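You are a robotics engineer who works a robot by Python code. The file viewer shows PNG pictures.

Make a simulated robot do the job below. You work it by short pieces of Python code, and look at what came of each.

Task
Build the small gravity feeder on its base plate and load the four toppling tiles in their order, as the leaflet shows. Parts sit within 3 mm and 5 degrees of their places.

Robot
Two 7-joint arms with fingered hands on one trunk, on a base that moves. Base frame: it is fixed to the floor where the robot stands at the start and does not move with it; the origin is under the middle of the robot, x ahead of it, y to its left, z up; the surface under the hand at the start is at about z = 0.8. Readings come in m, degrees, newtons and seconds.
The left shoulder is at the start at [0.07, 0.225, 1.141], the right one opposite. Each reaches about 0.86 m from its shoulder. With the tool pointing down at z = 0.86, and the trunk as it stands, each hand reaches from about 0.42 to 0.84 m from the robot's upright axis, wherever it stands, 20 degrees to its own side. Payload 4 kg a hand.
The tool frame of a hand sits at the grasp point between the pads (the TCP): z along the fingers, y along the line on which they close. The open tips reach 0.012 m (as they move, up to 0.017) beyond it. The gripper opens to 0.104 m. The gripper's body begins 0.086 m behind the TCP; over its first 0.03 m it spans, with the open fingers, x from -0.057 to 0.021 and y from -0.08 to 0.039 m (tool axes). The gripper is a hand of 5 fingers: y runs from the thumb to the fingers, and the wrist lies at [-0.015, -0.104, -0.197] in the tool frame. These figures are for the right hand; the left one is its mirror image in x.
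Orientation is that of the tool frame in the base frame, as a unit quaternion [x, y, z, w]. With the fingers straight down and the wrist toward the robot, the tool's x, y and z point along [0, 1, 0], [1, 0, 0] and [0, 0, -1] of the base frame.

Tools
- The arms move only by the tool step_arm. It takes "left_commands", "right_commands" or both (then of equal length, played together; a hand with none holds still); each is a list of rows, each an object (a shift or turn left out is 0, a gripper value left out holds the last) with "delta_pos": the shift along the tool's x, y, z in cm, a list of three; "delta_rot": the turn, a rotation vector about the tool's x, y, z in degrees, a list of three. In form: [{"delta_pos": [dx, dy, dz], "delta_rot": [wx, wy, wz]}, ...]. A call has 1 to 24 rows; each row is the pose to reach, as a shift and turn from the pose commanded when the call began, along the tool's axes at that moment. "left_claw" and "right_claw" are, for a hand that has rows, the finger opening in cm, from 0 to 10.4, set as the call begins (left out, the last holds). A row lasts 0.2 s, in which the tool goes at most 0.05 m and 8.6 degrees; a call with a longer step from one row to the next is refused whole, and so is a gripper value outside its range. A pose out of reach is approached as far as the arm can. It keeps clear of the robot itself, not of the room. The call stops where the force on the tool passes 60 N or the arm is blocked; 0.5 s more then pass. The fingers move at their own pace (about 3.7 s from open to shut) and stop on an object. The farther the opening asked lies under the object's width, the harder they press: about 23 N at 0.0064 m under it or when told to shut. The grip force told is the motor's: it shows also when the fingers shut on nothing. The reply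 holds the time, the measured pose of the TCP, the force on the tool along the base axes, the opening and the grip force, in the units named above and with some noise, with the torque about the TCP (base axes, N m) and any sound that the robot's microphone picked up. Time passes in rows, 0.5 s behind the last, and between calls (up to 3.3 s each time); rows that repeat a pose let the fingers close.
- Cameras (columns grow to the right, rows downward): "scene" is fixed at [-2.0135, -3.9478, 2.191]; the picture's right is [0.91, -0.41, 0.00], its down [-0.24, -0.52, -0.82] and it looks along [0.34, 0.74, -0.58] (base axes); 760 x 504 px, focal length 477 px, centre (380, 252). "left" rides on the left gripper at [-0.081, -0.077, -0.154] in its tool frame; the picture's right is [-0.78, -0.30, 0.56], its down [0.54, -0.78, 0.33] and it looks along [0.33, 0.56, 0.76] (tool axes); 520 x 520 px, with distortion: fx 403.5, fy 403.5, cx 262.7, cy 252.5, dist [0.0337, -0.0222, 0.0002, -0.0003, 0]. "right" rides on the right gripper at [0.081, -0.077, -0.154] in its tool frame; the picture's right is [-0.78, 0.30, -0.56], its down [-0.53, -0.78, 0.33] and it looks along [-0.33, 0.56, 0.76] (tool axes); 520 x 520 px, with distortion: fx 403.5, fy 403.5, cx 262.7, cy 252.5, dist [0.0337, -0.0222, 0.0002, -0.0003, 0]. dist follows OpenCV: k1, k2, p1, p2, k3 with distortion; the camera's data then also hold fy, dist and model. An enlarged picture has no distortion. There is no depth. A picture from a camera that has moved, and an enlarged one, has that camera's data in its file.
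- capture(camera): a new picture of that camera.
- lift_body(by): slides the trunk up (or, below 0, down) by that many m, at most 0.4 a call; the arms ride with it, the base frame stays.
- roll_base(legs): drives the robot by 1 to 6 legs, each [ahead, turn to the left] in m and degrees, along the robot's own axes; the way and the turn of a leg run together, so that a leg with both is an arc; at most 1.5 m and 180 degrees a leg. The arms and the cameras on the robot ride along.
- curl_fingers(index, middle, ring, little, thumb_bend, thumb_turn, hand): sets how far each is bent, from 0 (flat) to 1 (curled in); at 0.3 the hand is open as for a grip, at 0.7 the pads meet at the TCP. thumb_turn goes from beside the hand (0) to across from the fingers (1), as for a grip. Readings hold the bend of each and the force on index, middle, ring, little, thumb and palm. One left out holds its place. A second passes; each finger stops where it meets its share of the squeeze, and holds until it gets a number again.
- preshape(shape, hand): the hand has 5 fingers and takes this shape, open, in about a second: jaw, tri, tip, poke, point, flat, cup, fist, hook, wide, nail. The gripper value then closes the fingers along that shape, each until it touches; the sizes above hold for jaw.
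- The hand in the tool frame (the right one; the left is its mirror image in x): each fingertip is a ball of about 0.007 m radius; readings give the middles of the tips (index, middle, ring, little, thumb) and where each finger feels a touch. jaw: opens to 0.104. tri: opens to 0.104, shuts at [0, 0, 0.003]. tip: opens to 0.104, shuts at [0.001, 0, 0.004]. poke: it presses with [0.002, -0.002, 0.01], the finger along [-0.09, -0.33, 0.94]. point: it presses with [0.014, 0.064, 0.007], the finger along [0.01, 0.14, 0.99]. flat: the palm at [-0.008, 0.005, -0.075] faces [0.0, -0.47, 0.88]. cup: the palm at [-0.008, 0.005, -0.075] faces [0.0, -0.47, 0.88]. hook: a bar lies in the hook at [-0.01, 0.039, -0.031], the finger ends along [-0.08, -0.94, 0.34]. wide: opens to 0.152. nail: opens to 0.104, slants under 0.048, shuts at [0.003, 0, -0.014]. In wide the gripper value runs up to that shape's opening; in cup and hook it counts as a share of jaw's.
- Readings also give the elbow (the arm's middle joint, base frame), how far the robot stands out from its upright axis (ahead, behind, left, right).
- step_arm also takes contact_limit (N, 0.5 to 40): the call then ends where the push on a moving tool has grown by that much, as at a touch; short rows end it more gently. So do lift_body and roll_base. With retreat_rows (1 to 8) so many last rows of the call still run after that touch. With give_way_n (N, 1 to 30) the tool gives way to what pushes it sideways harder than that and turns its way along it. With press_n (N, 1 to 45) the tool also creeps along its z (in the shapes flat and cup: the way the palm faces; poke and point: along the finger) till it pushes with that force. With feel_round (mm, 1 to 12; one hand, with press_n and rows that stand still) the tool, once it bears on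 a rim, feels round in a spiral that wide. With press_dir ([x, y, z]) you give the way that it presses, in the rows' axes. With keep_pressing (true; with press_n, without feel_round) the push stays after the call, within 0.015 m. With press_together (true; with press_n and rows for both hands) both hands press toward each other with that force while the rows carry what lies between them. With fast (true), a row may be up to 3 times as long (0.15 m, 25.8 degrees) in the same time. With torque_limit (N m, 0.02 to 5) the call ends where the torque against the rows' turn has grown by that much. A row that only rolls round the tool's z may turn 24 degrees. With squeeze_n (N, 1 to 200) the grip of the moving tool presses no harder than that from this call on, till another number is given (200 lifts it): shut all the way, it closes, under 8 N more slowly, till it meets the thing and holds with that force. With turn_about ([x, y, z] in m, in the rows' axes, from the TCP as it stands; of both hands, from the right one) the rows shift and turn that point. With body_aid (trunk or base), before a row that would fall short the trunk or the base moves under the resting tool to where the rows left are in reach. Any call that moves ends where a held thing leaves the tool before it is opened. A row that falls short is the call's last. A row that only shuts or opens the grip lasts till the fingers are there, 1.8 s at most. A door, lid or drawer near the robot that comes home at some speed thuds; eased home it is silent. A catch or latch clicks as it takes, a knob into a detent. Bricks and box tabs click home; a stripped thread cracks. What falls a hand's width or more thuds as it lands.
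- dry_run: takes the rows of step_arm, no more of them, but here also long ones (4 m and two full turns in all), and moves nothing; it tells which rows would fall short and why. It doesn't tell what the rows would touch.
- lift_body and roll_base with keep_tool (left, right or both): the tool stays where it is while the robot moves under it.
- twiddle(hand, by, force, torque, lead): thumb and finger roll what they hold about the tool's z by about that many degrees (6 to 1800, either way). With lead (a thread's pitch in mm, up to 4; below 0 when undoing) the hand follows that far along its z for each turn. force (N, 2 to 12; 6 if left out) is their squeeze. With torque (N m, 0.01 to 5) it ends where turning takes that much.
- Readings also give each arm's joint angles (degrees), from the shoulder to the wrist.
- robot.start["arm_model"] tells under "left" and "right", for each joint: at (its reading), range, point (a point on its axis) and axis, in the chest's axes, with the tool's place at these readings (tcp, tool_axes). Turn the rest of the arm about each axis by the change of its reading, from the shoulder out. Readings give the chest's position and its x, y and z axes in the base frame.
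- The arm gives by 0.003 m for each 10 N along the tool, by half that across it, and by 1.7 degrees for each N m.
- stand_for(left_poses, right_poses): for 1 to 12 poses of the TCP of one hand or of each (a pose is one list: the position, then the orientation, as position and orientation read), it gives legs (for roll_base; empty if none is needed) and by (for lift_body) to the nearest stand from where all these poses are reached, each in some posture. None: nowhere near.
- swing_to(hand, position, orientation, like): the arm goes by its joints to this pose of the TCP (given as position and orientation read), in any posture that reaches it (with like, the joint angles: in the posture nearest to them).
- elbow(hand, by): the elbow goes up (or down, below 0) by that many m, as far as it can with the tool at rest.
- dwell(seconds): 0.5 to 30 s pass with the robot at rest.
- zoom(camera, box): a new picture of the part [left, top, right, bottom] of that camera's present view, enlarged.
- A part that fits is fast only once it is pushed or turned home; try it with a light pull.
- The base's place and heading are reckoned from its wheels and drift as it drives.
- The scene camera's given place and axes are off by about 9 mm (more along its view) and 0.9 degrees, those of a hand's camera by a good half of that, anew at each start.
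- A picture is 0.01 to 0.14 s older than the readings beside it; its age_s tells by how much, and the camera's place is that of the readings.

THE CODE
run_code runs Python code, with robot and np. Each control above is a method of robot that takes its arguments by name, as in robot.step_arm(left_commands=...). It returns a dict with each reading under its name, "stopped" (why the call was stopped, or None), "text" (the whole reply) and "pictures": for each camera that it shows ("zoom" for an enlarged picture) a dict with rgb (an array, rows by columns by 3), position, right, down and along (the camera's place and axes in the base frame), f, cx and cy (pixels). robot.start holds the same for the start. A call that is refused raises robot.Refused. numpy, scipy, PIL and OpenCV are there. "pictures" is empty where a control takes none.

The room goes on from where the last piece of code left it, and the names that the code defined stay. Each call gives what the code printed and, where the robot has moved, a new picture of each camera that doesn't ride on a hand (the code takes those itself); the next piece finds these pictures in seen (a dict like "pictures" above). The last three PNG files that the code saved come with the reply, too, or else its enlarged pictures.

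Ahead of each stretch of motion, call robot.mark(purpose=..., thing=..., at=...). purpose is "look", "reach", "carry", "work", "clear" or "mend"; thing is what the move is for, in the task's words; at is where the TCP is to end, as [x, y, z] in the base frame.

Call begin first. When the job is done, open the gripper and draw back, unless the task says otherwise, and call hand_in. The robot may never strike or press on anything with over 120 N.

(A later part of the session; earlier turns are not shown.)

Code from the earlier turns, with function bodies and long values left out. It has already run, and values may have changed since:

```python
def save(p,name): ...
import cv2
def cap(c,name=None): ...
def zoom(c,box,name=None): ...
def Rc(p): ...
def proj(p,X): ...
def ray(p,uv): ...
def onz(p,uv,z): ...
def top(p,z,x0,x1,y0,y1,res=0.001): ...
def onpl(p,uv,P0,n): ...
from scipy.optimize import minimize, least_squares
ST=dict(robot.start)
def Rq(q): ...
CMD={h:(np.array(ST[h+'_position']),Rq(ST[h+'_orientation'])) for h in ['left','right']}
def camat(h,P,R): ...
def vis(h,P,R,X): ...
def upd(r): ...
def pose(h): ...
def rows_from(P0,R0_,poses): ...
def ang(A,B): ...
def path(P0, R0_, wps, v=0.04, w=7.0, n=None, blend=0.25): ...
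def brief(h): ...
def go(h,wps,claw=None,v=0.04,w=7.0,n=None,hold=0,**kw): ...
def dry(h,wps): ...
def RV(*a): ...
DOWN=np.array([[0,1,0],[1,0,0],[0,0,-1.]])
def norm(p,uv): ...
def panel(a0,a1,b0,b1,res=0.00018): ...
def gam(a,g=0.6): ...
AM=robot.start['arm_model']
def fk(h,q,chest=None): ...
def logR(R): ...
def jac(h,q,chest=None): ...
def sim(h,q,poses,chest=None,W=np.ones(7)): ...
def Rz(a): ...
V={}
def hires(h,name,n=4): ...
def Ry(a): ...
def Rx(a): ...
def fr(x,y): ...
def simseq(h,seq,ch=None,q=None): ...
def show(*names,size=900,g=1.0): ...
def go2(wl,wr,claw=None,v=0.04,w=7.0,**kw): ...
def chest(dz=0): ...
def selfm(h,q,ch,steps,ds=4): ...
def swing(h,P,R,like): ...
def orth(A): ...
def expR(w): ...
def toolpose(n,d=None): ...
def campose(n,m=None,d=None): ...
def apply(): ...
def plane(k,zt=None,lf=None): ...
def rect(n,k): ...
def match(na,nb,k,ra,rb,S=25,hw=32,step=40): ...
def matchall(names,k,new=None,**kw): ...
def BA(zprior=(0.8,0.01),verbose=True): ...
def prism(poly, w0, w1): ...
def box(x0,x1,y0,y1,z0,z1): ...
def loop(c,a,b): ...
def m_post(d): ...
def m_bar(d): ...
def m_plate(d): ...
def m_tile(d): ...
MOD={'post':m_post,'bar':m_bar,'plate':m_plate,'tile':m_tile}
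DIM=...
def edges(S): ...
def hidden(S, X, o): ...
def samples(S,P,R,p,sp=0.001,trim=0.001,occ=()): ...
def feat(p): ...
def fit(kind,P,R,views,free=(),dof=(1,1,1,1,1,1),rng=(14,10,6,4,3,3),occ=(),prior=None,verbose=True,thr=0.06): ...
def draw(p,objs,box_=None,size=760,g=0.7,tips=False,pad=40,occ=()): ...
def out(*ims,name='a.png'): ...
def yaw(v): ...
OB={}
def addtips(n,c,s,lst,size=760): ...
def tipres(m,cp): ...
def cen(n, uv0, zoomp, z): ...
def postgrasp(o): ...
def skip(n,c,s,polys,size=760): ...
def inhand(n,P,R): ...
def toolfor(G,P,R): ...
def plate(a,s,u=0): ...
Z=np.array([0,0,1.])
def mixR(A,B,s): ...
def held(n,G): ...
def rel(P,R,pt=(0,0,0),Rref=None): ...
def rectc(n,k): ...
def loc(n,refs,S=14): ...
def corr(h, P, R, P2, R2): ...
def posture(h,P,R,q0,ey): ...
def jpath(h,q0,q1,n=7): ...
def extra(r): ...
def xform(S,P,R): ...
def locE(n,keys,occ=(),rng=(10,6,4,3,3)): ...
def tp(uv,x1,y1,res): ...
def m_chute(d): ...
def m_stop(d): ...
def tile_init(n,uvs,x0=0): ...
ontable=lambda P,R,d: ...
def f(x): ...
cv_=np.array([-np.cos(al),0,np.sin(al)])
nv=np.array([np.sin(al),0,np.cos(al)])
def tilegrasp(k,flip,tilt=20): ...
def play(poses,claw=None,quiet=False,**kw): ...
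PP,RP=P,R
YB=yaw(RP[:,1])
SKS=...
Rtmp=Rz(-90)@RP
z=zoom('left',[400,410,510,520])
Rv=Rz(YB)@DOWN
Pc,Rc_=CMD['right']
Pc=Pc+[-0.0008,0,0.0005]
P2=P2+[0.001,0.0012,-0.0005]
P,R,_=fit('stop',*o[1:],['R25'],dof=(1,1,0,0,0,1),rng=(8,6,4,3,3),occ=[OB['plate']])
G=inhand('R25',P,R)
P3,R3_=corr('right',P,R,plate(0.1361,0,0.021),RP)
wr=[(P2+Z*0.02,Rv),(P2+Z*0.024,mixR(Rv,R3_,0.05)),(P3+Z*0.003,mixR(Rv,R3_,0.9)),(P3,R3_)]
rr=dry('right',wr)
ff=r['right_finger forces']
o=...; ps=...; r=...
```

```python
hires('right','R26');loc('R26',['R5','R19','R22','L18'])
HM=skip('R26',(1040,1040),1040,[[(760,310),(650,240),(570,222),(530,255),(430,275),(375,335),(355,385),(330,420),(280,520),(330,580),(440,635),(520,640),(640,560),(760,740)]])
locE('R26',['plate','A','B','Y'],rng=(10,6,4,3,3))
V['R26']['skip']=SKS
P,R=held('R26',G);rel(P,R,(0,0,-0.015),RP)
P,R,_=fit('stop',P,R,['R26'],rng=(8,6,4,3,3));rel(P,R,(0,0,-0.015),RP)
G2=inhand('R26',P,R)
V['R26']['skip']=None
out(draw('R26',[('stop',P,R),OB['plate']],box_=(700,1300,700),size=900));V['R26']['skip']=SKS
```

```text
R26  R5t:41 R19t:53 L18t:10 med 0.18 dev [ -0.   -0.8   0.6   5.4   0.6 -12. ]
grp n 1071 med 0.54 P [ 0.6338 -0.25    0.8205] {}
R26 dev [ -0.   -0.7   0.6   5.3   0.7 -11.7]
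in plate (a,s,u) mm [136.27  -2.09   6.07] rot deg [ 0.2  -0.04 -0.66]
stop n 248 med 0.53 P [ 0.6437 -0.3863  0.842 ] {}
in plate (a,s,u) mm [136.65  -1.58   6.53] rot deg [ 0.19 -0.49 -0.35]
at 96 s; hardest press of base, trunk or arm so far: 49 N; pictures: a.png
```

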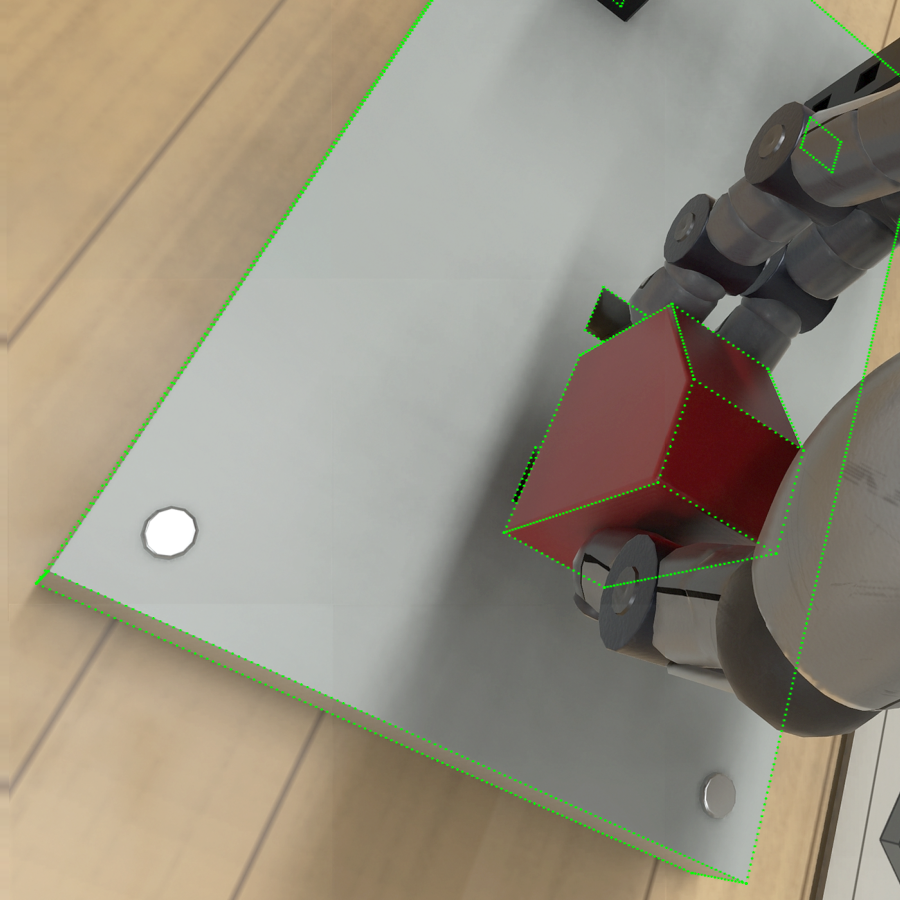

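```python
G=G2
Pc,Rc_=corr('right',P,mixR(R,RP,0.3),np.r_[plate(0.1360,0)[:2],P[2]],RP)
ps=[(Pc-Z*z,Rc_) for z in(0.002,0.004,0.0055,0.007,0.009,0.013,0.017,0.020,0.022,0.0235)]
r=play({'right':ps},contact_limit=6);extra(r);print(Pc)
hires('right','R27');V['R27']['skip']=SKS;loc('R27',['R26','R5','R19'])
P,R,_=fit('stop',*held('R27',G),['R27'],rng=(10,8,6,4,3,3));rel(P,R,(0,0,0),RP)
out(draw('R27',[('stop',P,R)],pad=140,size=520))
```

```text
right t 98.6 P [ 0.6453 -0.384   0.8482] q [-0.046, 0.999, 0.001, -0.004] F [-1.6, -0.5, 3.8] T [-0.01, -0.02, 0.01] w 0.0309 g 22.8 ff [11.5, 10.8, 0.0, 0.0, 22.9, 0.0] J [68.5, 52.1, -71.9, 54.9, 115.9, -87.3, -97.0] stop None
   off mm [-1.  -1.1  1.8] deg [ 0.22  0.12 -0.31] elbow [0.3626, -0.4727, 1.084]
[]
[ 0.6463 -0.3829  0.8699]
R27  R26t:29 R5t:25 R19t:46 med 0.61 dev [ 0.3 -0.9  0.9  1.  -1.   0.1]
stop n 249 med 0.46 P [ 0.6452 -0.3862  0.8213] {}
in plate (a,s,u) mm [136.7   -0.18   0.9 ] rot deg [ 0.26 -0.32  0.97]
at 99 s; hardest press of base, trunk or arm so far: 49 N; pictures: scene, a.png
```

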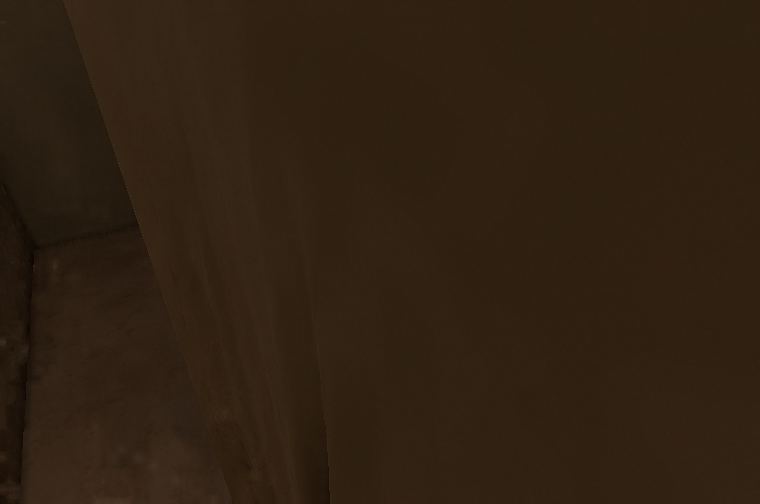

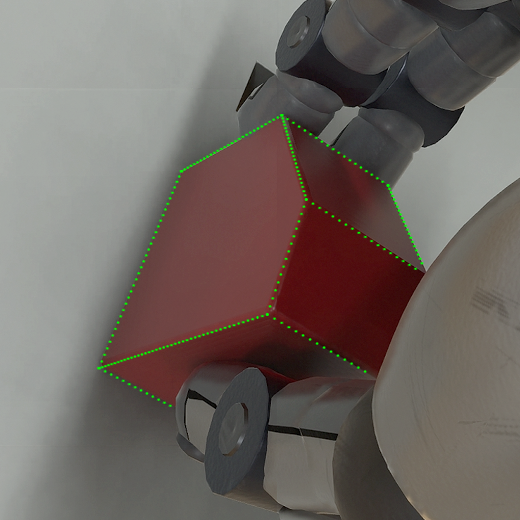

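```python
OB['S']=('stop',plate(0.1363,-0.0002,0),Rz(0.8)@RP)
def toolrect(nv_,nt,ax,val,r1,r2,res=0.0002):
    Pt,Rt=toolpose(nt);A,B=np.meshgrid(np.arange(*r1,res),np.arange(*r2,res));C=np.full_like(A,val)
    X=np.stack([C,A,B] if ax=='x' else [A,C,B],-1)@Rt.T+Pt
    u=proj(V[nv_],X).astype(np.float32);im=gam(cv2.remap(V[nv_]['rgb'],u[...,0],u[...,1],cv2.INTER_CUBIC),0.7)
    for a in np.arange(-0.1,0.1,0.01):
        for b in np.arange(-0.1,0.1,0.01):
            cv2.circle(im,(int(round((a-r1[0])/res)),int(round((b-r2[0])/res))),3 if abs(a)<1e-6 or abs(b)<1e-6 else 1,(0,255,0),-1)
    return im
out(toolrect('L22','R22','x',0.016,(-0.05,0.06),(-0.09,0.02)),toolrect('L22','R22','x',-0.018,(-0.04,0.06),(-0.09,0.02)),toolrect('L26','R26','y',0.03,(-0.07,0.03),(-0.09,0.02)))
```

```text
at 99 s; hardest press of base, trunk or arm so far: 49 N; pictures: a.png
```

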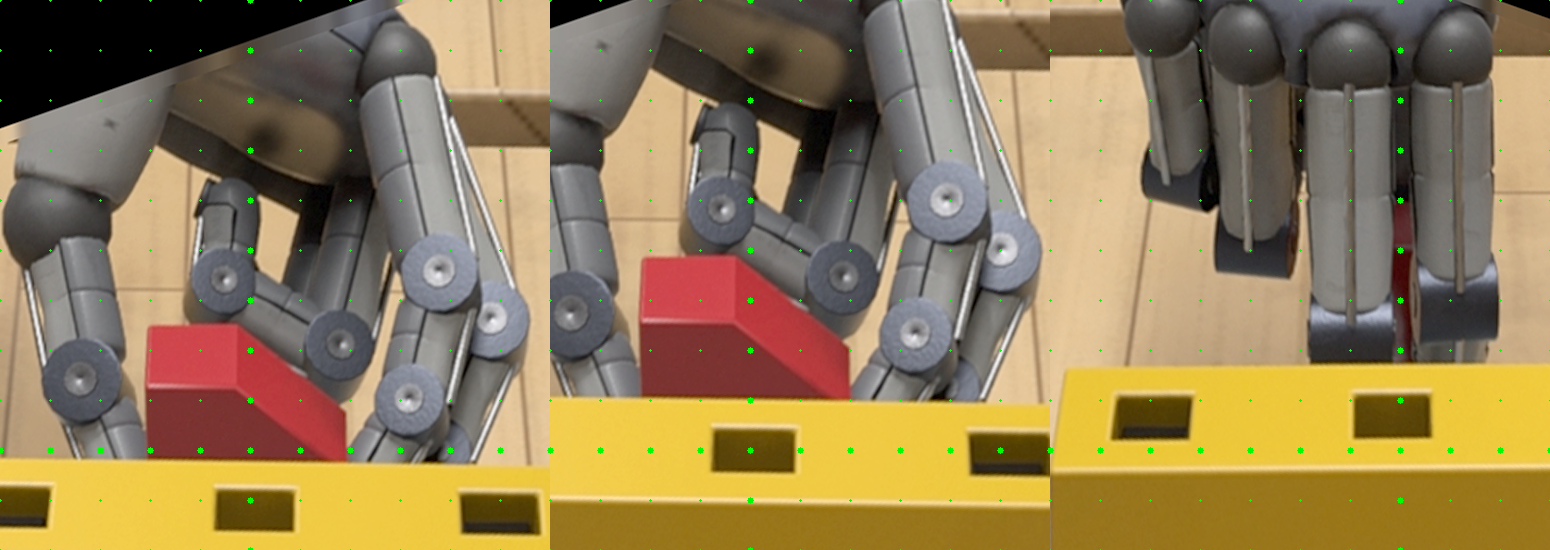

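```python
_,Pch,Rch=OB['C'];dc=DIM['chute'];oc=np.array([dc['oa'],0,dc['ou']])
Tc=(oc+cv_*0.066+nv*0.0045+[0,-0.0152,0],fr(-cv_,-nv))
PC,RCg=Pch+Rch@Tc[0],Rch@Tc[1];PCi,RCi=plate(0.092,0,0)+RP@Tc[0],RP@Tc[1];print(PC,PCi)
Pc,Rc_=CMD['right'];Pc=Pc+Z*0.001
wr=[(Pc+Z*0.06,Rc_),(Pc+[0,0.03,0.15],mixR(Rc_,RCg,0.3)),(np.array([0.68,-0.2,1.0]),mixR(Rc_,RCg,0.7)),(PC+[0,-0.02,0.07],RCg),(PC+Z*0.02,RCg)]
q=simseq('right',[('w',)+w for w in wr]);rr=dry('right',wr)
if 'every row is in reach' in rr['text']:
    robot.mark(purpose='clear',thing='red stop',at=(Pc+Z*0.06).tolist())
    r=play({'right':[(Pc,Rc_)]*3},{'right':5.6})
    if r['right_width']>0.046:
        robot.mark(purpose='reach',thing='blue chute',at=PC.tolist())
        r=go('right',wr,v=0.04);extra(r)
        hires('right','R28');hires('left','L28');loc('R28',['L9','L14','R19']);loc('L28',['L22'])
        out(draw('R28',[OB['C']],box_=(1040,1040,1040),tips=True),draw('L28',[],box_=(1400,1500,680)))
```

```text
[0.744  0.0334 0.832 ] [ 0.6246 -0.3216  0.9034]
   w [ 74.  54. -71.  58. 116. -92. -92.] el [ 0.362 -0.481  1.108] wr [ 0.673 -0.485  1.105] err 0.0 0.0 el ymax -0.477 min|J6| 88
   w [ 81.  62. -69.  77. 114. -82. -58.] el [ 0.329 -0.508  1.138] wr [ 0.63  -0.457  1.195] err 0.0 0.0 el ymax -0.483 min|J6| 82
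   w [ 85.  52. -77.  96.  88. -63.   1.] el [ 0.375 -0.475  1.146] wr [ 0.613 -0.281  1.197] err 0.0 0.0 el ymax -0.475 min|J6| 63
   w [ 81.  15. -87.  75.  55. -62.  48.] el [ 0.478 -0.293  1.111] wr [ 0.65  -0.035  1.099] err 0.0 0.0 el ymax -0.293 min|J6| 60
   w [ 77.  11. -89.  70.  51. -57.  50.] el [ 0.477 -0.27   1.086] wr [ 0.65  -0.015  1.049] err 0.0 0.0 el ymax -0.27 min|J6| 57
every row is in reach
right fingertips at the last pose, as now bent (base frame): [[0.762, 0.048, 0.849], [0.768, 0.031, 0.849], [0.748, 0.007, 0.919], [0.751, -0.004, 0.924], [0.719, 0.024, 0.85]]
right t 100.6 P [ 0.645  -0.3842  0.847 ] q [-0.047, 0.999, 0.0, -0.005] F [-0.5, -0.6, 0.3] T [0.01, 0.02, 0.01] w 0.0559 g 0.0 ff [0.0, 0.0, 0.1, 0.0, 0.0, 0.0] J [68.3, 52.1, -71.8, 55.2, 115.8, -87.2, -96.9] stop None
   off mm [-1.3 -1.3 -0.4] deg [ 0.1   0.23 -0.19] elbow [0.3628, -0.4769, 1.0855]
right t 104.8 P [0.7449 0.0329 0.852 ] q [0.58, 0.814, 0.001, -0.002] F [-0.2, -0.6, 0.4] T [0.0, -0.01, 0.04] w 0.0559 g 0.1 ff [0.0, 0.1, 0.0, 0.0, 0.0, 0.0] J [76.1, 11.5, -87.7, 70.9, 50.2, -58.2, 49.5] stop None
   off mm [ 0.9 -0.5 -0. ] deg [ 0.23  0.12 -0.01] elbow [0.4779, -0.2699, 1.0835]
[]
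R28  L9t:53 L14t:66 R19t:10 med 0.29 dev [-0.8  0.   0.6  0.5 -0.7  0.6]
L28  L22t:48 L22l:190 med 0.21 dev [ 0.4 -1.4  0.7  1.  -0.1 -0.1]
at 105 s; hardest press of base, trunk or arm so far: 49 N; pictures: scene, a.png
```

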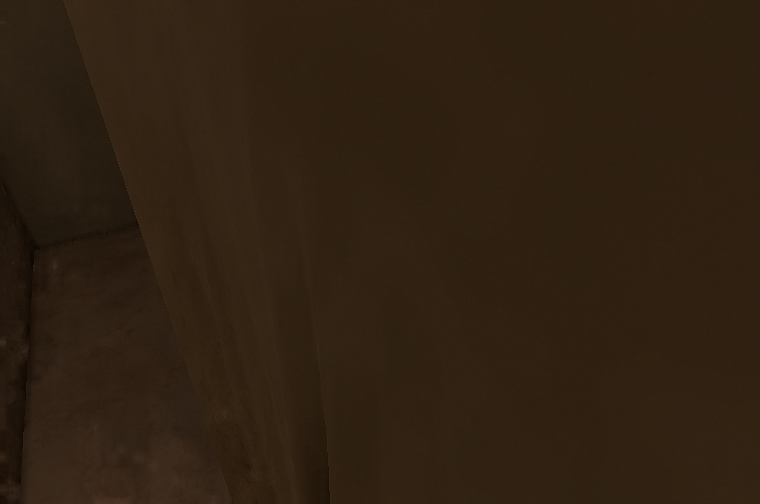

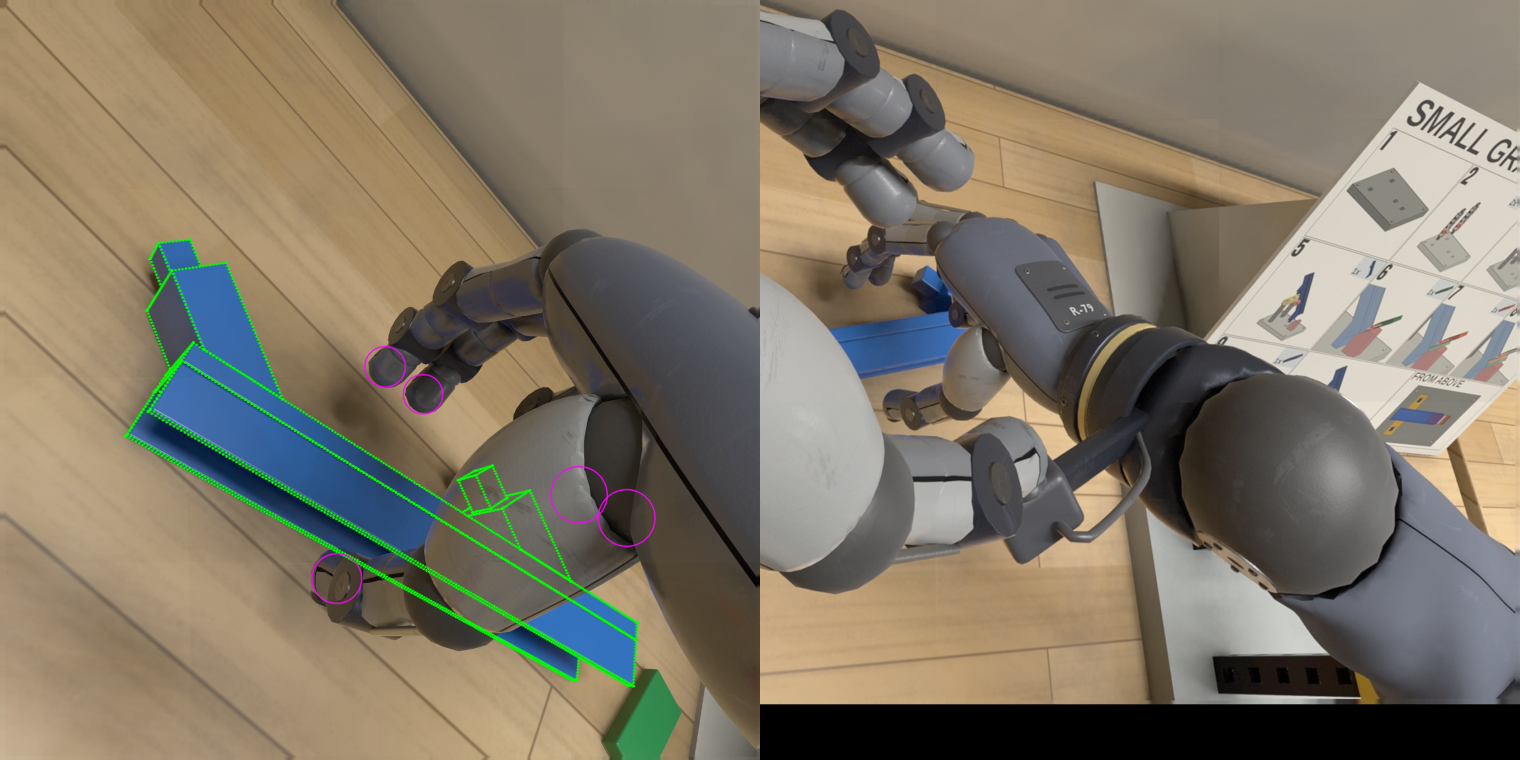

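```python
Pg=CMD['right'][0]+(PC-toolpose('R28')[0])-Z*0.0006
r=go('right',[(Pg,RCg)],v=0.012,claw=3.8);extra(r)
dz=PC[2]-(pose('right')[0][2]+0.0004);print(dz)
if not r['stopped'] and abs(dz)<0.003:
    Pg=Pg+Z*dz*(abs(dz)>0.0005)
    r=play({'right':[(Pg,RCg)]*4},{'right':0});print(r['right_touch'],r['right_fingertips'])
hires('right','R29');loc('R29',['R28','L9','L14'])
u=proj(V['L28'],PC)/4;z=zoom('left',[u[0]-45,u[1]-45,u[0]+45,u[1]+45])
out(draw('R29',[OB['C']],box_=(1000,1200,800),tips=True),cv2.resize(np.asarray(z['rgb']).astype(np.uint8),(760,760)))
```

```text
right t 106.0 P [0.7435 0.0341 0.8319] q [0.58, 0.814, 0.001, -0.002] F [0.9, -0.3, -1.1] T [-0.02, 0.01, -0.02] w 0.0367 g 0.1 ff [0.1, 0.0, 0.0, 0.0, 0.0, 0.1] J [74.1, 11.1, -88.2, 69.7, 48.3, -56.5, 49.9] stop None
   off mm [-0.3  0.1  1. ] deg [ 0.23  0.12 -0.01] elbow [0.4755, -0.2706, 1.0669]
[]
-0.0002756741262097684
right t 108.0 P [0.7434 0.0332 0.8327] q [0.58, 0.814, 0.002, -0.002] F [0.6, 0.3, 1.8] T [0.02, -0.08, 0.0] w 0.0136 g 22.8 ff [9.0, 7.6, 0.0, 0.0, 18.8, 0.1] J [74.2, 11.1, -88.2, 69.9, 48.3, -56.4, 50.0] stop None
   off mm [-0.4 -0.8  1.8] deg [ 0.32  0.05 -0.01] elbow [0.4732, -0.2715, 1.0736]
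[[0.0075, 0.0055, 0.0018], [-0.0082, 0.0083, -0.0001], None, None, [0.0012, -0.0039, 0.0016]] [[0.0078, 0.009, 0.004], [-0.0078, 0.0119, 0.0024], [-0.0242, -0.0073, -0.0628], [-0.0357, -0.0071, -0.0691], [0.0008, -0.0085, 0.0003]]
R29  R28t:38 L9t:35 L14t:40 med 0.33 dev [-0.   0.3  0.1  1.4 -2.7  1.1]
at 108 s; hardest press of base, trunk or arm so far: 49 N; pictures: scene, a.png
```

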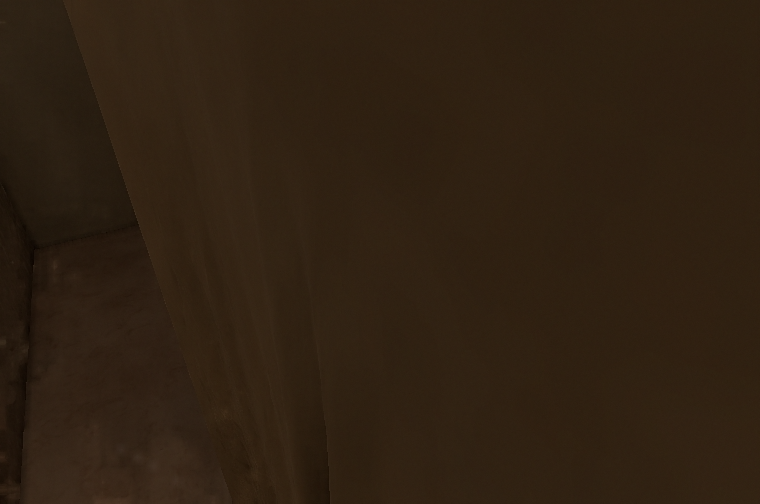

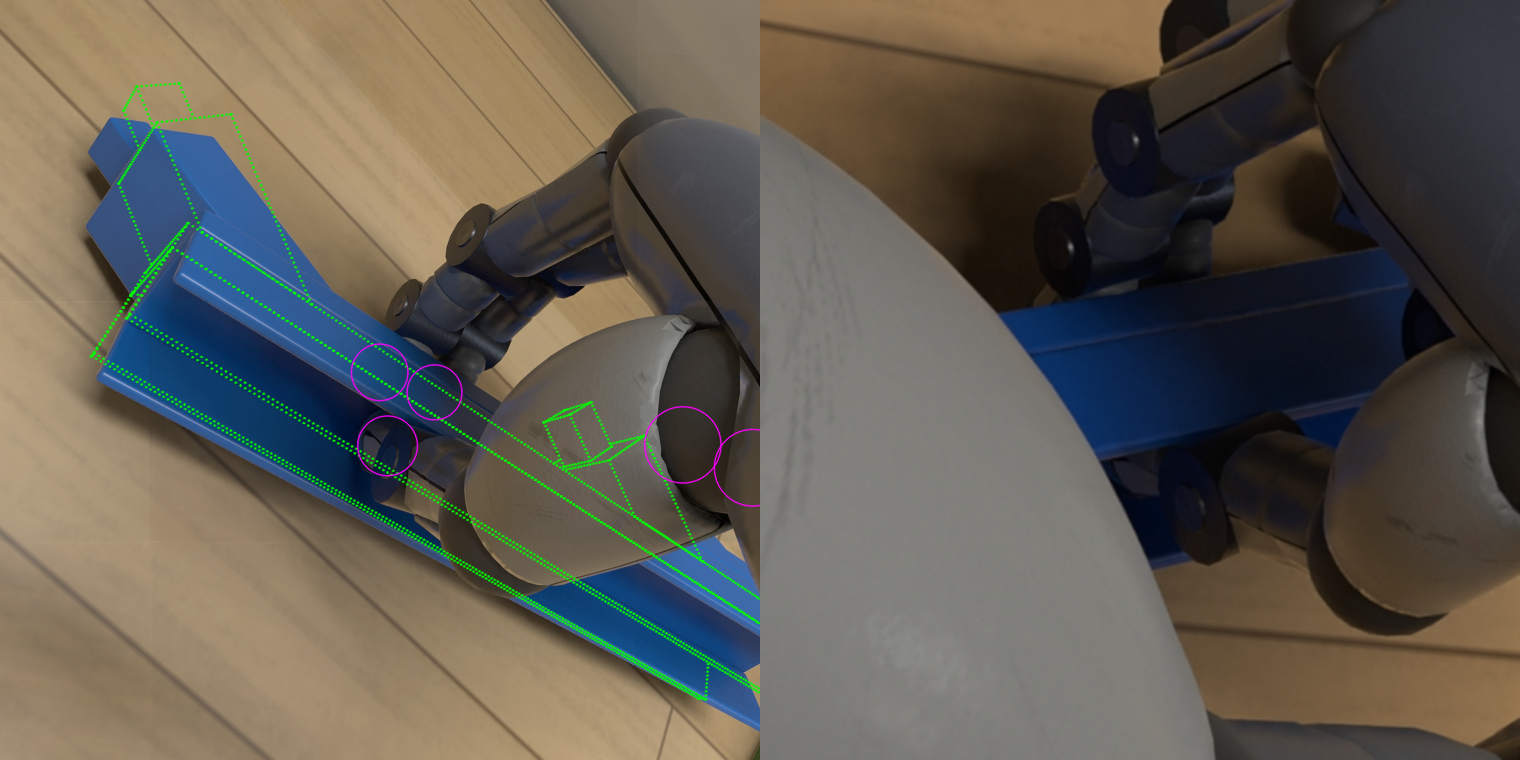

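```python
hires('right','R30');hires('left','L30');loc('R30',['R28','L9','L14']);loc('L30',['L22'])
out(draw('R30',[],box_=(1040,1300,900),size=1000,g=0.55),draw('L30',[],box_=(1000,1400,350),size=1000,g=0.5)[:,250:800])
```

```text
R30  R28t:39 L9t:36 L14t:42 med 0.34 dev [-0.   0.3  0.   1.5 -2.9  1.2]
L30  L22t:61 L22l:213 med 0.21 dev [ 0.3 -1.3  0.7  0.9 -0.3 -0.2]
at 108 s; hardest press of base, trunk or arm so far: 49 N; pictures: a.png
```

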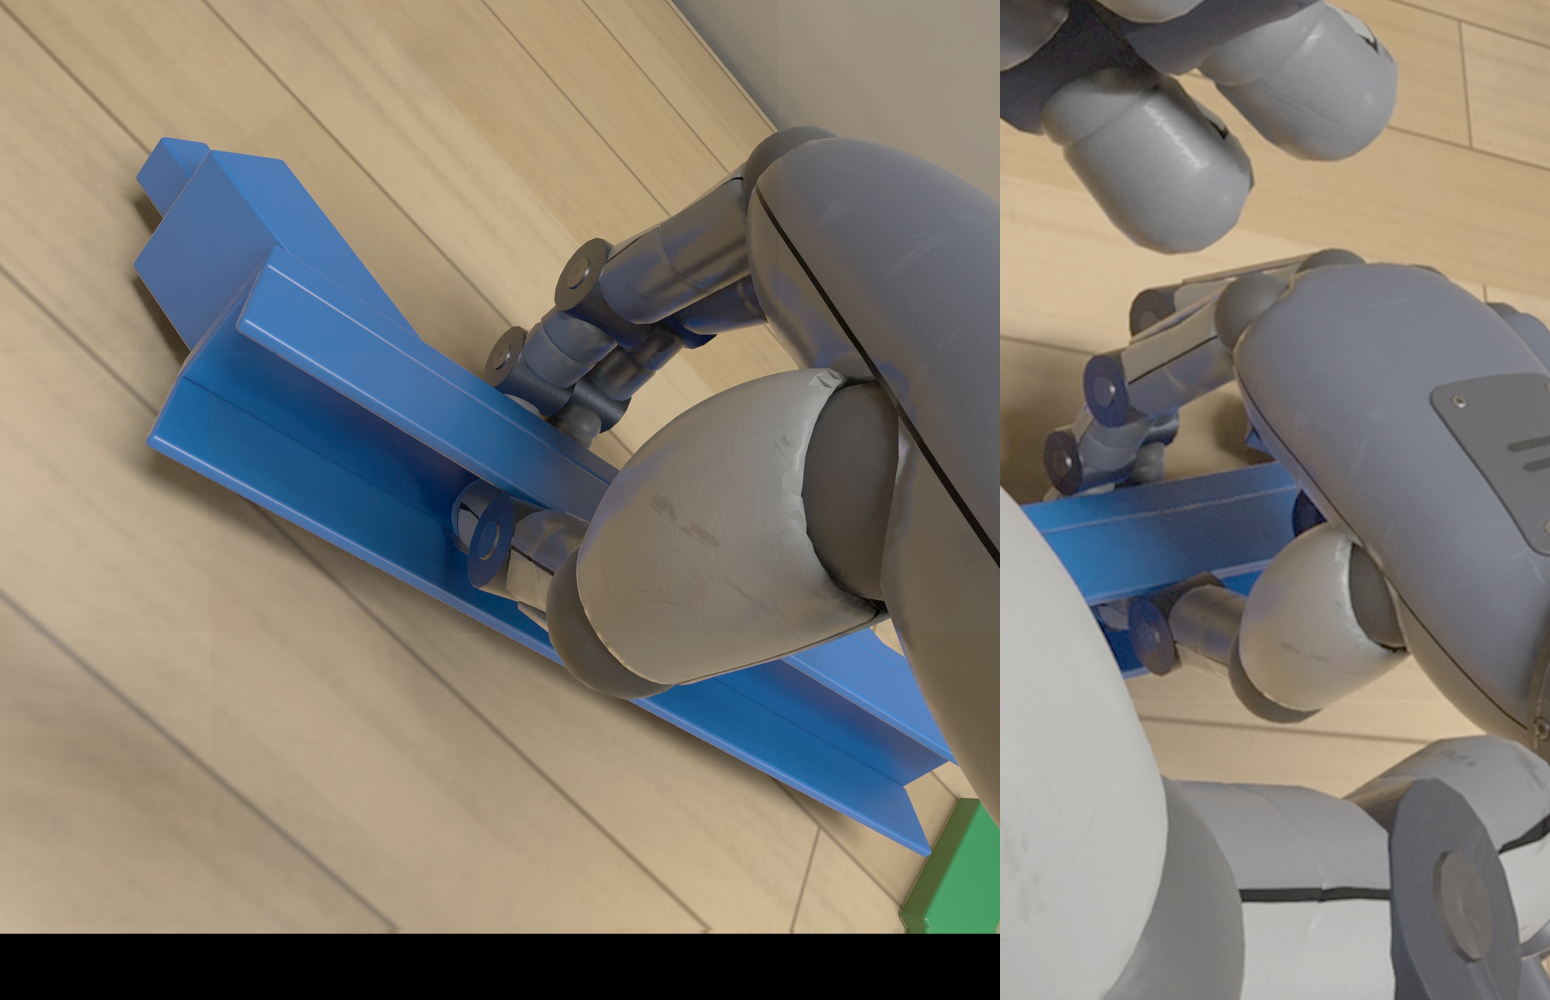

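```python
def pnp(n,c,s,size,pairs,P,R):
    k=size/(2*s);uv=np.array([p[1] for p in pairs])/k+np.array(c)-s;X=np.array([p[0] for p in pairs])
    f=lambda x:(proj(V[n],X@(expR(x[3:])@R).T+P+x[:3])-uv).ravel()
    so=least_squares(f,np.zeros(6),x_scale=1e-2);print('pnp rms',np.sqrt((so.fun**2).mean()));return P+so.x[:3],expR(so.x[3:])@R
ch_=lambda c,n,s:oc+cv_*c+nv*n+[0,s,0]
w=0.0158
P,R=pnp('R30',(1040,1300),900,1000,[((0.0096,-w,0),(212,150)),((-0.0096,-w,0),(285,160)),((0.0096,w,0),(134,264)),(ch_(0,0.018,w),(147,443)),(ch_(0,0.018,-w),(240,317)),(ch_(0.22,0.018,w),(929,856)),(ch_(0.22,0,0.013),(903,786)),(ch_(0,-0.0075,-w),(276,246))],Pch,Rch)
SKC=skip('R30',(1040,1300),900,[[(1000,200),(800,115),(735,170),(745,350),(660,420),(605,485),(590,515),(510,495),(480,472),(448,500),(450,545),(480,595),(540,635),(570,685),(630,705),(890,630),(950,760),(1000,840)]],size=1000)
P,R,_=fit('chute',P,R,['R30'],rng=(8,6,4,3,3));G=inhand('R30',P,R)
B=G[1]@np.c_[-cv_,-nv,[0,1,0]];print('rot in tool',np.degrees(logR(B)))
def cns(X): q=(np.array(X)-G[0])@G[1]-oc;return np.c_[q@cv_,q@nv,q[:,1]]*1e3
print(cns(ST['right_fingertips']))
E=edges(m_chute(DIM['chute'])).reshape(-1,3);zz=(E@R.T+P)[:,2];print('lowest',np.unique(zz.round(4))[:5],E[zz.argmin()])
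PCi,RCi=toolfor(G,plate(0.092,0,0),RP);print(PCi,RCi)
HP={'idxDIP':(0.008,0.022,-0.008),'idxPIP':(0.01,0.033,-0.035),'midDIP':(-0.0085,0.026,-0.009),'midPIP':(-0.0095,0.041,-0.034),'ringPIP':(-0.029,0.018,-0.035),'litPIP':(-0.045,0.015,-0.045),'idxMCP':(0.011,0.029,-0.078),'midMCP':(-0.01,0.033,-0.08),'ringMCP':(-0.03,0.028,-0.08),'litMCP':(-0.048,0.022,-0.085),'cam':(0.081,-0.077,-0.154),'wrist':(-0.015,-0.104,-0.197)}
for k,v in HP.items():print(k,(RP.T@(PCi+RCi@v-PP)*1e3).round(0))
out(draw('R30',[('chute',P,R)],box_=(1040,1300,900),size=900,tips=True))
```

```text
pnp rms 3.05926821401192
chute n 566 med 0.57 P [0.7413 0.1148 0.8188] {}
rot in tool [28.846   0.6836 -1.6845]
[[ 57.7188 -11.5344  -1.9109]
 [ 73.3544 -12.8165  -4.777 ]
 [ 88.0441  35.943  -52.6869]
 [ 99.4258  39.1635 -58.3494]
 [ 64.2047   5.7889   3.2637]]
lowest [0.8008 0.8014 0.8069 0.8074 0.8082] [-0.1016  0.0157  0.12  ]
[ 0.6383 -0.3163  0.899 ] [[ 0.0571 -0.5395  0.84  ]
 [-0.616   0.6431  0.4549]
 [-0.7857 -0.5434 -0.2956]]
idxDIP [ 59. -19.  63.]
idxPIP [ 63. -48.  63.]
midDIP [ 47. -22.  74.]
midPIP [ 45. -51.  74.]
ringPIP [ 50. -41. 102.]
litPIP [ 46. -48. 119.]
idxMCP [ 83. -83.  77.]
midMCP [ 68. -87.  92.]
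ringMCP [ 59. -85. 111.]
litMCP [ 54. -86. 129.]
cam [228. -98. 102.]
wrist [ 204. -124.  205.]
at 108 s; hardest press of base, trunk or arm so far: 49 N; pictures: a.png
```

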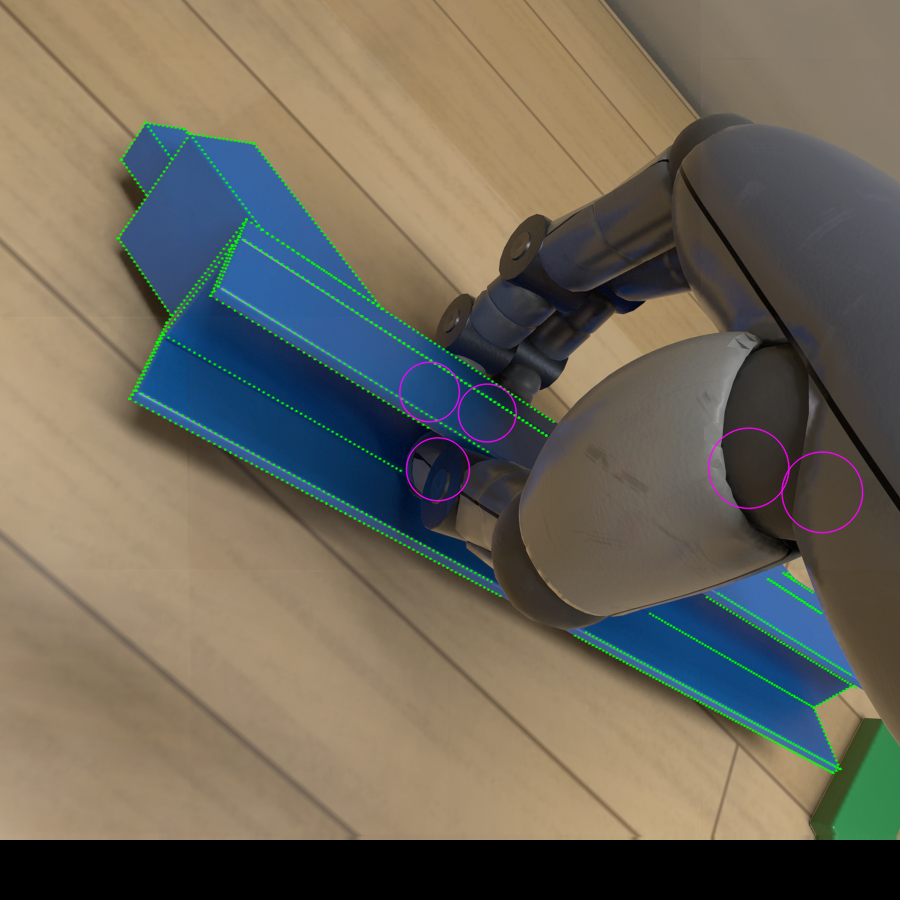

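```python
robot.mark(purpose='carry',thing='blue chute',at=PCi.tolist())
Pc,Rc_=CMD['right']
r=go('right',[(Pc+[-0.005,0,0.04],Rc_)],v=0.012);extra(r);print(r['right_touch'],r['right_fingertips'])
hires('right','R31');V['R31']['skip']=SKC;apply()
P,R,_=fit('chute',*held('R31',G),['R31'],rng=(30,24,18,12,8,6,4,3,3));G2=inhand('R31',P,R);print(np.degrees(logR(G2[1]@G[1].T)));G=G2;print(cns(ST['right_fingertips']))
out(draw('R31',[('chute',P,R)],box_=(1040,1300,900),size=800))
```

```text
right t 109.5 P [0.738  0.0345 0.8719] q [0.58, 0.815, 0.002, -0.002] F [0.1, -0.5, -0.4] T [0.05, 0.02, 0.0] w 0.0121 g 23.0 ff [10.0, 7.8, 0.0, 0.0, 18.5, 0.0] J [77.6, 12.5, -87.3, 73.7, 50.9, -60.2, 50.4] stop None
   off mm [-0.8  0.5  1. ] deg [0.32 0.05 0.05] elbow [0.4781, -0.2772, 1.0914]
[]
[[0.0075, 0.0058, 0.0006], [-0.0091, 0.0074, -0.0003], None, None, [0.0015, -0.0049, 0.0012]] [[0.0078, 0.009, 0.004], [-0.0089, 0.0106, 0.0037], [-0.025, -0.0048, -0.0653], [-0.0367, -0.0062, -0.0708], [0.0008, -0.0085, 0.0003]]
chute n 586 med 0.64 P [0.7362 0.1163 0.8583] {}
[1.8429 1.2927 0.9202]
[[ 58.0339 -11.5306  -2.6365]
 [ 74.7194 -12.2802  -4.2407]
 [ 87.7967  36.5727 -56.1997]
 [ 99.2449  40.9105 -60.584 ]
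 [ 64.7295   5.6035   2.8892]]
at 110 s; hardest press of base, trunk or arm so far: 49 N; pictures: scene, a.png
```

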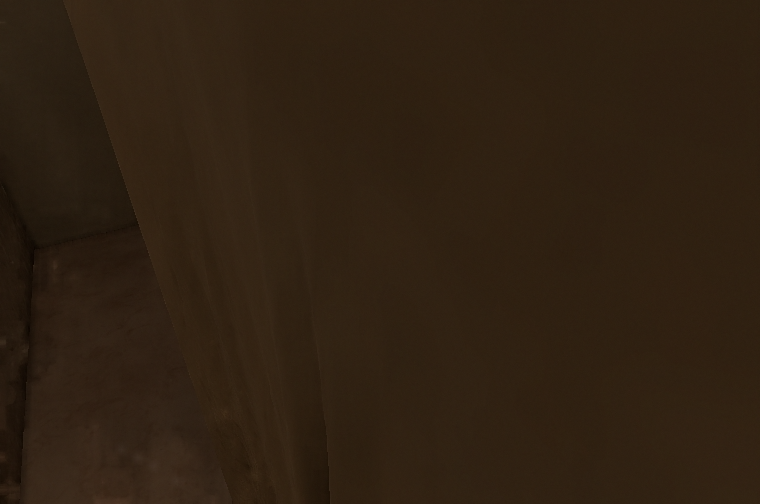

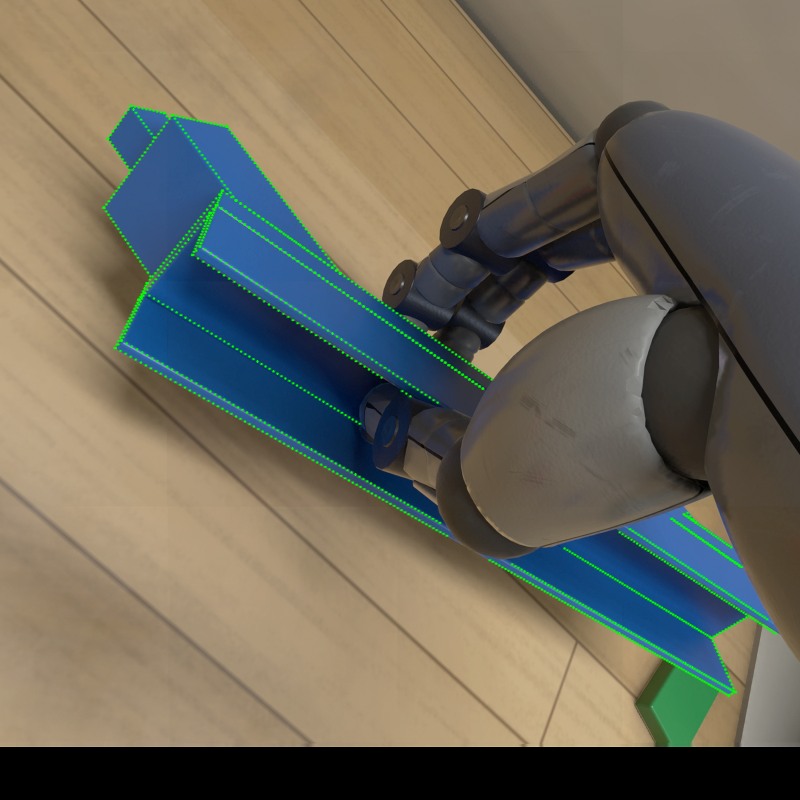

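```python
def pts_of(kind,sp=0.006):
    E=edges(MOD[kind](DIM[kind]));return np.vstack([np.linspace(a,b,int(np.linalg.norm(b-a)/sp)+2) for a,b in E])
def dist_to(o,X):
    Y=(X-o[1])@o[2];return np.min([(Y@s['N'].T-s['D']).max(1) for s in MOD[o[0]](DIM[o[0]]) if 'N' in s],0)
O_,e1,e2=plane('l');MOD['leaf']=lambda d:[box(-0.005,0.405,-0.305,0.005,0,0.01)];DIM['leaf']={}
LEAFO=('leaf',O_,np.c_[e1,e2,np.cross(e1,e2)])
HR=np.array([.008,.009,.008,.009,.009,.008,.012,.012,.012,.012,.035,.06])
def clear(ps,keys,kind=None,G=None,hp=None,hr=None):
    hp=np.array(list(HP.values())) if hp is None else hp;hr=HR if hr is None else hr
    X0=hp if kind is None else np.vstack([hp,pts_of(kind)@G[1].T+G[0]]);rr=np.r_[hr,np.zeros(len(X0)-len(hr))]
    Pl_,Rl_=pose('left');LH=np.vstack([np.array(list(HP.values()))*[-1,1,1],ST['left_fingertips']])@Rl_.T+Pl_
    for k in keys:
        o=LEAFO if k=='leaf' else OB[k]
        print('  ',k,[int(1e3*(dist_to(o,X0@R.T+P)-rr).min()) for P,R in ps])
    print('   left hand',min(int(1e3*(np.linalg.norm((X0@R.T+P)[:,None]-LH,axis=2).min(1)-rr).min()) for P,R in ps))
PCi,RCi=toolfor(G,plate(0.092,0,0.015+0.013),RP);Pc,Rc_=CMD['right'];print(ang(Rc_,RCi))
wr=[(Pc+[-0.03,-0.03,0.07],mixR(Rc_,RCi,0.08)),(np.array([0.655,-0.12,1.05]),mixR(Rc_,RCi,0.42)),(np.array([0.64,-0.25,1.075]),mixR(Rc_,RCi,0.8)),(PCi+[0,-0.012,0.11],RCi),(PCi+[0,-0.004,0.04],RCi),(PCi,RCi)]
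ps=path(Pc,Rc_,wr,v=0.035,w=7);print(len(ps));clear(ps,['leaf','Y','B','S'],'chute',G)
q=simseq('right',[('w',)+w for w in wr]);rr=dry('right',wr)
```

```text
145.39113973990737
27
   leaf [75, 67, 58, 49, 44, 49, 62, 76, 91, 108, 122, 130, 140, 152, 163, 172, 183, 186, 183, 177, 170, 163, 154, 136, 119, 106, 101]
   Y [99, 91, 82, 80, 78, 74, 81, 90, 96, 97, 91, 77, 65, 58, 46, 38, 35, 37, 34, 25, 36, 60, 65, 41, 26, 21, 13]
   B [157, 151, 141, 137, 133, 124, 117, 108, 104, 105, 98, 85, 71, 65, 53, 45, 41, 42, 39, 31, 44, 65, 70, 46, 31, 28, 25]
   S [229, 222, 212, 208, 205, 196, 206, 220, 228, 230, 225, 214, 200, 186, 180, 167, 159, 157, 154, 131, 109, 88, 67, 43, 19, 13, 14]
   left hand 85
   w [ 84.  21. -87.  90.  52. -65.  46.] el [ 0.473 -0.327  1.129] wr [ 0.603 -0.045  1.132] err 0.0 0.0 el ymax -0.286 min|J6| 61
   w [ 97.  52. -89. 119.  62. -50.  -2.] el [ 0.377 -0.474  1.187] wr [ 0.516 -0.197  1.207] err 0.0 0.0 el ymax -0.332 min|J6| 50
   w [  94.   77.  -86.  113.  120.  -43. -118.] el [ 0.25  -0.544  1.168] wr [ 0.511 -0.38   1.204] err 0.0 0.0 el ymax -0.478 min|J6| 36
   w [  82.   81.  -81.   98.  137.  -60. -172.] el [ 0.231 -0.549  1.154] wr [ 0.533 -0.48   1.164] err 0.0 0.0 el ymax -0.545 min|J6| 43
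   w [  35.   74.  -36.   98.  125.  -60. -172.] el [ 0.231 -0.541  1.088] wr [ 0.533 -0.472  1.094] err 0.0 0.0 el ymax -0.541 min|J6| 60
   w [  22.   67.  -22.   96.  117.  -63. -172.] el [ 0.229 -0.526  1.04 ] wr [ 0.533 -0.468  1.054] err 0.0 0.0 el ymax -0.526 min|J6| 61
every row is in reach
right fingertips at the last pose, as now bent (base frame): [[0.634, -0.314, 0.915], [0.632, -0.303, 0.928], [0.583, -0.337, 0.97], [0.579, -0.333, 0.981], [0.641, -0.323, 0.931]]
at 110 s; hardest press of base, trunk or arm so far: 49 N; pictures: scene
```

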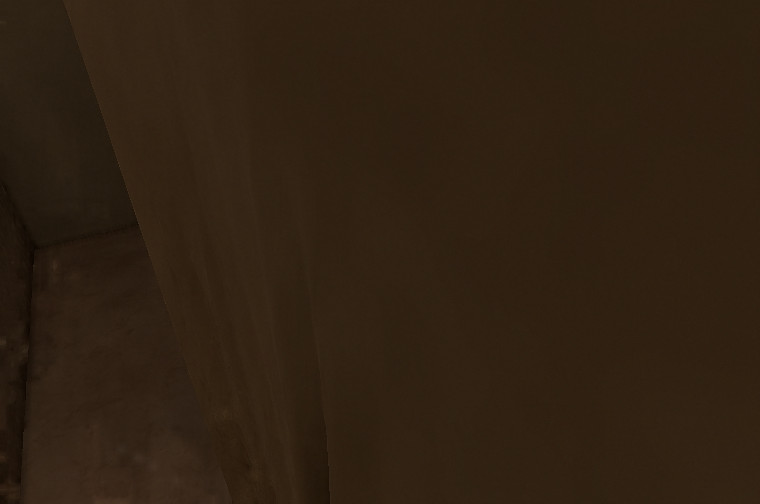

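```python
qs=sim('right',q,path(PCi,RCi,[(PCi-Z*0.028,RCi)]))[-1][0]
rg=AM['right']['range'];AM['right']['range']=[[-400,400]]*7
for o in selfm('right',qs,None,9,14):print(o[0].round(0),o[1].round(3))
AM['right']['range']=rg
rr=dry('right',wr+[(PCi-Z*0.03,RCi),(PCi-Z*0.03,RV(-4,0,0)@RCi),(PCi-Z*0.03,RV(0,-4,0)@RCi),(PCi-Z*0.03,RV(0,0,4)@RCi)])
```

```text
[  79.   76. -101.   94.  147.  -45. -194.] [ 0.254 -0.543  1.139]
[  71.   77.  -90.   94.  144.  -46. -191.] [ 0.25  -0.543  1.129]
[  62.   76.  -80.   94.  140.  -47. -189.] [ 0.246 -0.543  1.118]
[  54.   76.  -70.   94.  137.  -49. -187.] [ 0.243 -0.542  1.108]
[  45.   75.  -60.   94.  133.  -50. -185.] [ 0.24  -0.541  1.096]
[  37.   73.  -49.   94.  129.  -52. -182.] [ 0.236 -0.538  1.082]
[  30.   71.  -39.   94.  125.  -55. -180.] [ 0.233 -0.534  1.065]
[  24.   68.  -29.   94.  120.  -59. -177.] [ 0.229 -0.528  1.045]
[  19.   63.  -20.   94.  114.  -63. -174.] [ 0.227 -0.518  1.021]
[  14.   51.   -4.   94.  101.  -76. -170.] [ 0.229 -0.483  0.965]
[  14.   44.    3.   94.   95.  -83. -169.] [ 0.236 -0.458  0.938]
[  15.   37.    9.   94.   88.  -91. -169.] [ 0.246 -0.429  0.914]
[  17.   30.   15.   94.   81.  -98. -170.] [ 0.26  -0.397  0.896]
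[  19.   23.   21.   94.   74. -106. -171.] [ 0.277 -0.365  0.884]
[  23.   17.   27.   94.   67. -113. -174.] [ 0.296 -0.332  0.879]
[  26.   11.   33.   94.   59. -119. -178.] [ 0.316 -0.302  0.879]
[  30.    6.   39.   94.   51. -125. -182.] [ 0.336 -0.274  0.885]
[  34.    2.   44.   94.   42. -129. -188.] [ 0.355 -0.25   0.895]
every row is in reach
right fingertips at the last pose, as now bent (base frame): [[0.634, -0.315, 0.885], [0.631, -0.304, 0.898], [0.585, -0.341, 0.94], [0.58, -0.337, 0.951], [0.641, -0.322, 0.901]]
at 110 s; hardest press of base, trunk or arm so far: 49 N; pictures: scene
```

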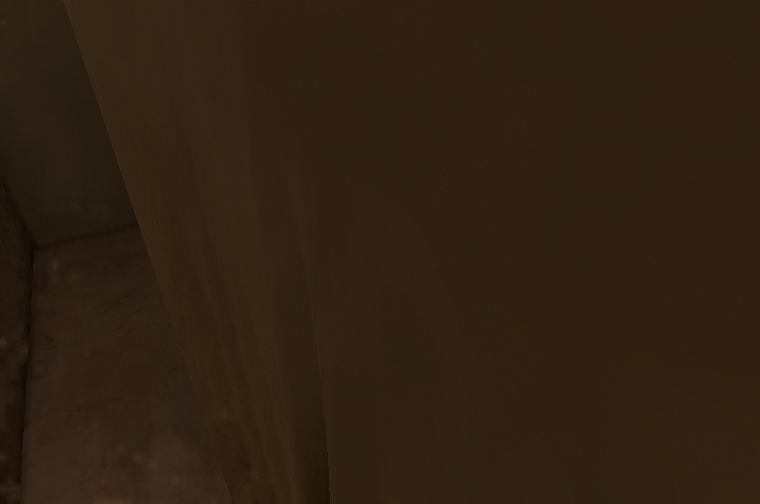

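```python
AM['right']['range']=[[-400,400]]*7
for dz in(-0.08,0,0.08,0.15):
    ch=chest(dz);qq=sim('right',qs,path(*fk('right',qs,ch)[:2],[(PCi-Z*0.028,RCi)]),ch)[-1][0]
    o=max(selfm('right',qq,ch,7,14),key=lambda o:o[0][6]);print(dz,o[0].round(0),o[1].round(3))
AM['right']['range']=rg
q0=np.array(ST['right_joint angles'])
qf=sim('right',[62,78,-75,-42,50,-5],[(PCi+[0,-0.012,0.11],RCi)]*3)[-1][0];print(qf)
for s in np.linspace(0,1,9):
    P,R,pt=fk('right',q0+(qf-q0)*s);print(P.round(3),R[:,2].round(2),R[:,0].round(2),round(ang(R,Rc_)),round(ang(R,RCi)))
```

```text
-0.08 [  23.   41.   10.   99.   91.  -95. -159.] [ 0.272 -0.445  0.859]
0 [  15.   37.    9.   94.   88.  -91. -169.] [ 0.246 -0.429  0.914]
0.08 [  11.   40.    1.   86.   91.  -80. -180.] [ 0.226 -0.437  0.995]
0.15 [  10.   35.   -0.   76.   89.  -77. -191.] [ 0.228 -0.415  1.048]
Traceback (most recent call last):
  File "code82", line 8, in <module>
    qf=sim('right',[62,78,-75,-42,50,-5],[(PCi+[0,-0.012,0.11],RCi)]*3)[-1][0];print(qf)
       ~~~^^^^^^^^^^^^^^^^^^^^^^^^^^^^^^^^^^^^^^^^^^^^^^^^^^^^^^^^^^^^^
  File "code11", line 13, in sim
    P,R,pts,J=jac(h,q,chest);e=np.r_[Pt-P,logR(Rt@R.T)]
              ~~~^^^^^^^^^^^
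  File "code11", line 4, in jac
    P,R,pts=fk(h,q,chest);J=np.zeros((6,7))
            ~~^^^^^^^^^^^
  File "code10", line 13, in fk
    Ri=cv2.Rodrigues(a*np.radians(q[i]-m['at'][i]))[0]
                                  ~^^^
IndexError: index 6 is out of bounds for axis 0 with size 6
at 110 s; hardest press of base, trunk or arm so far: 49 N; pictures: none, as the robot has not moved
```

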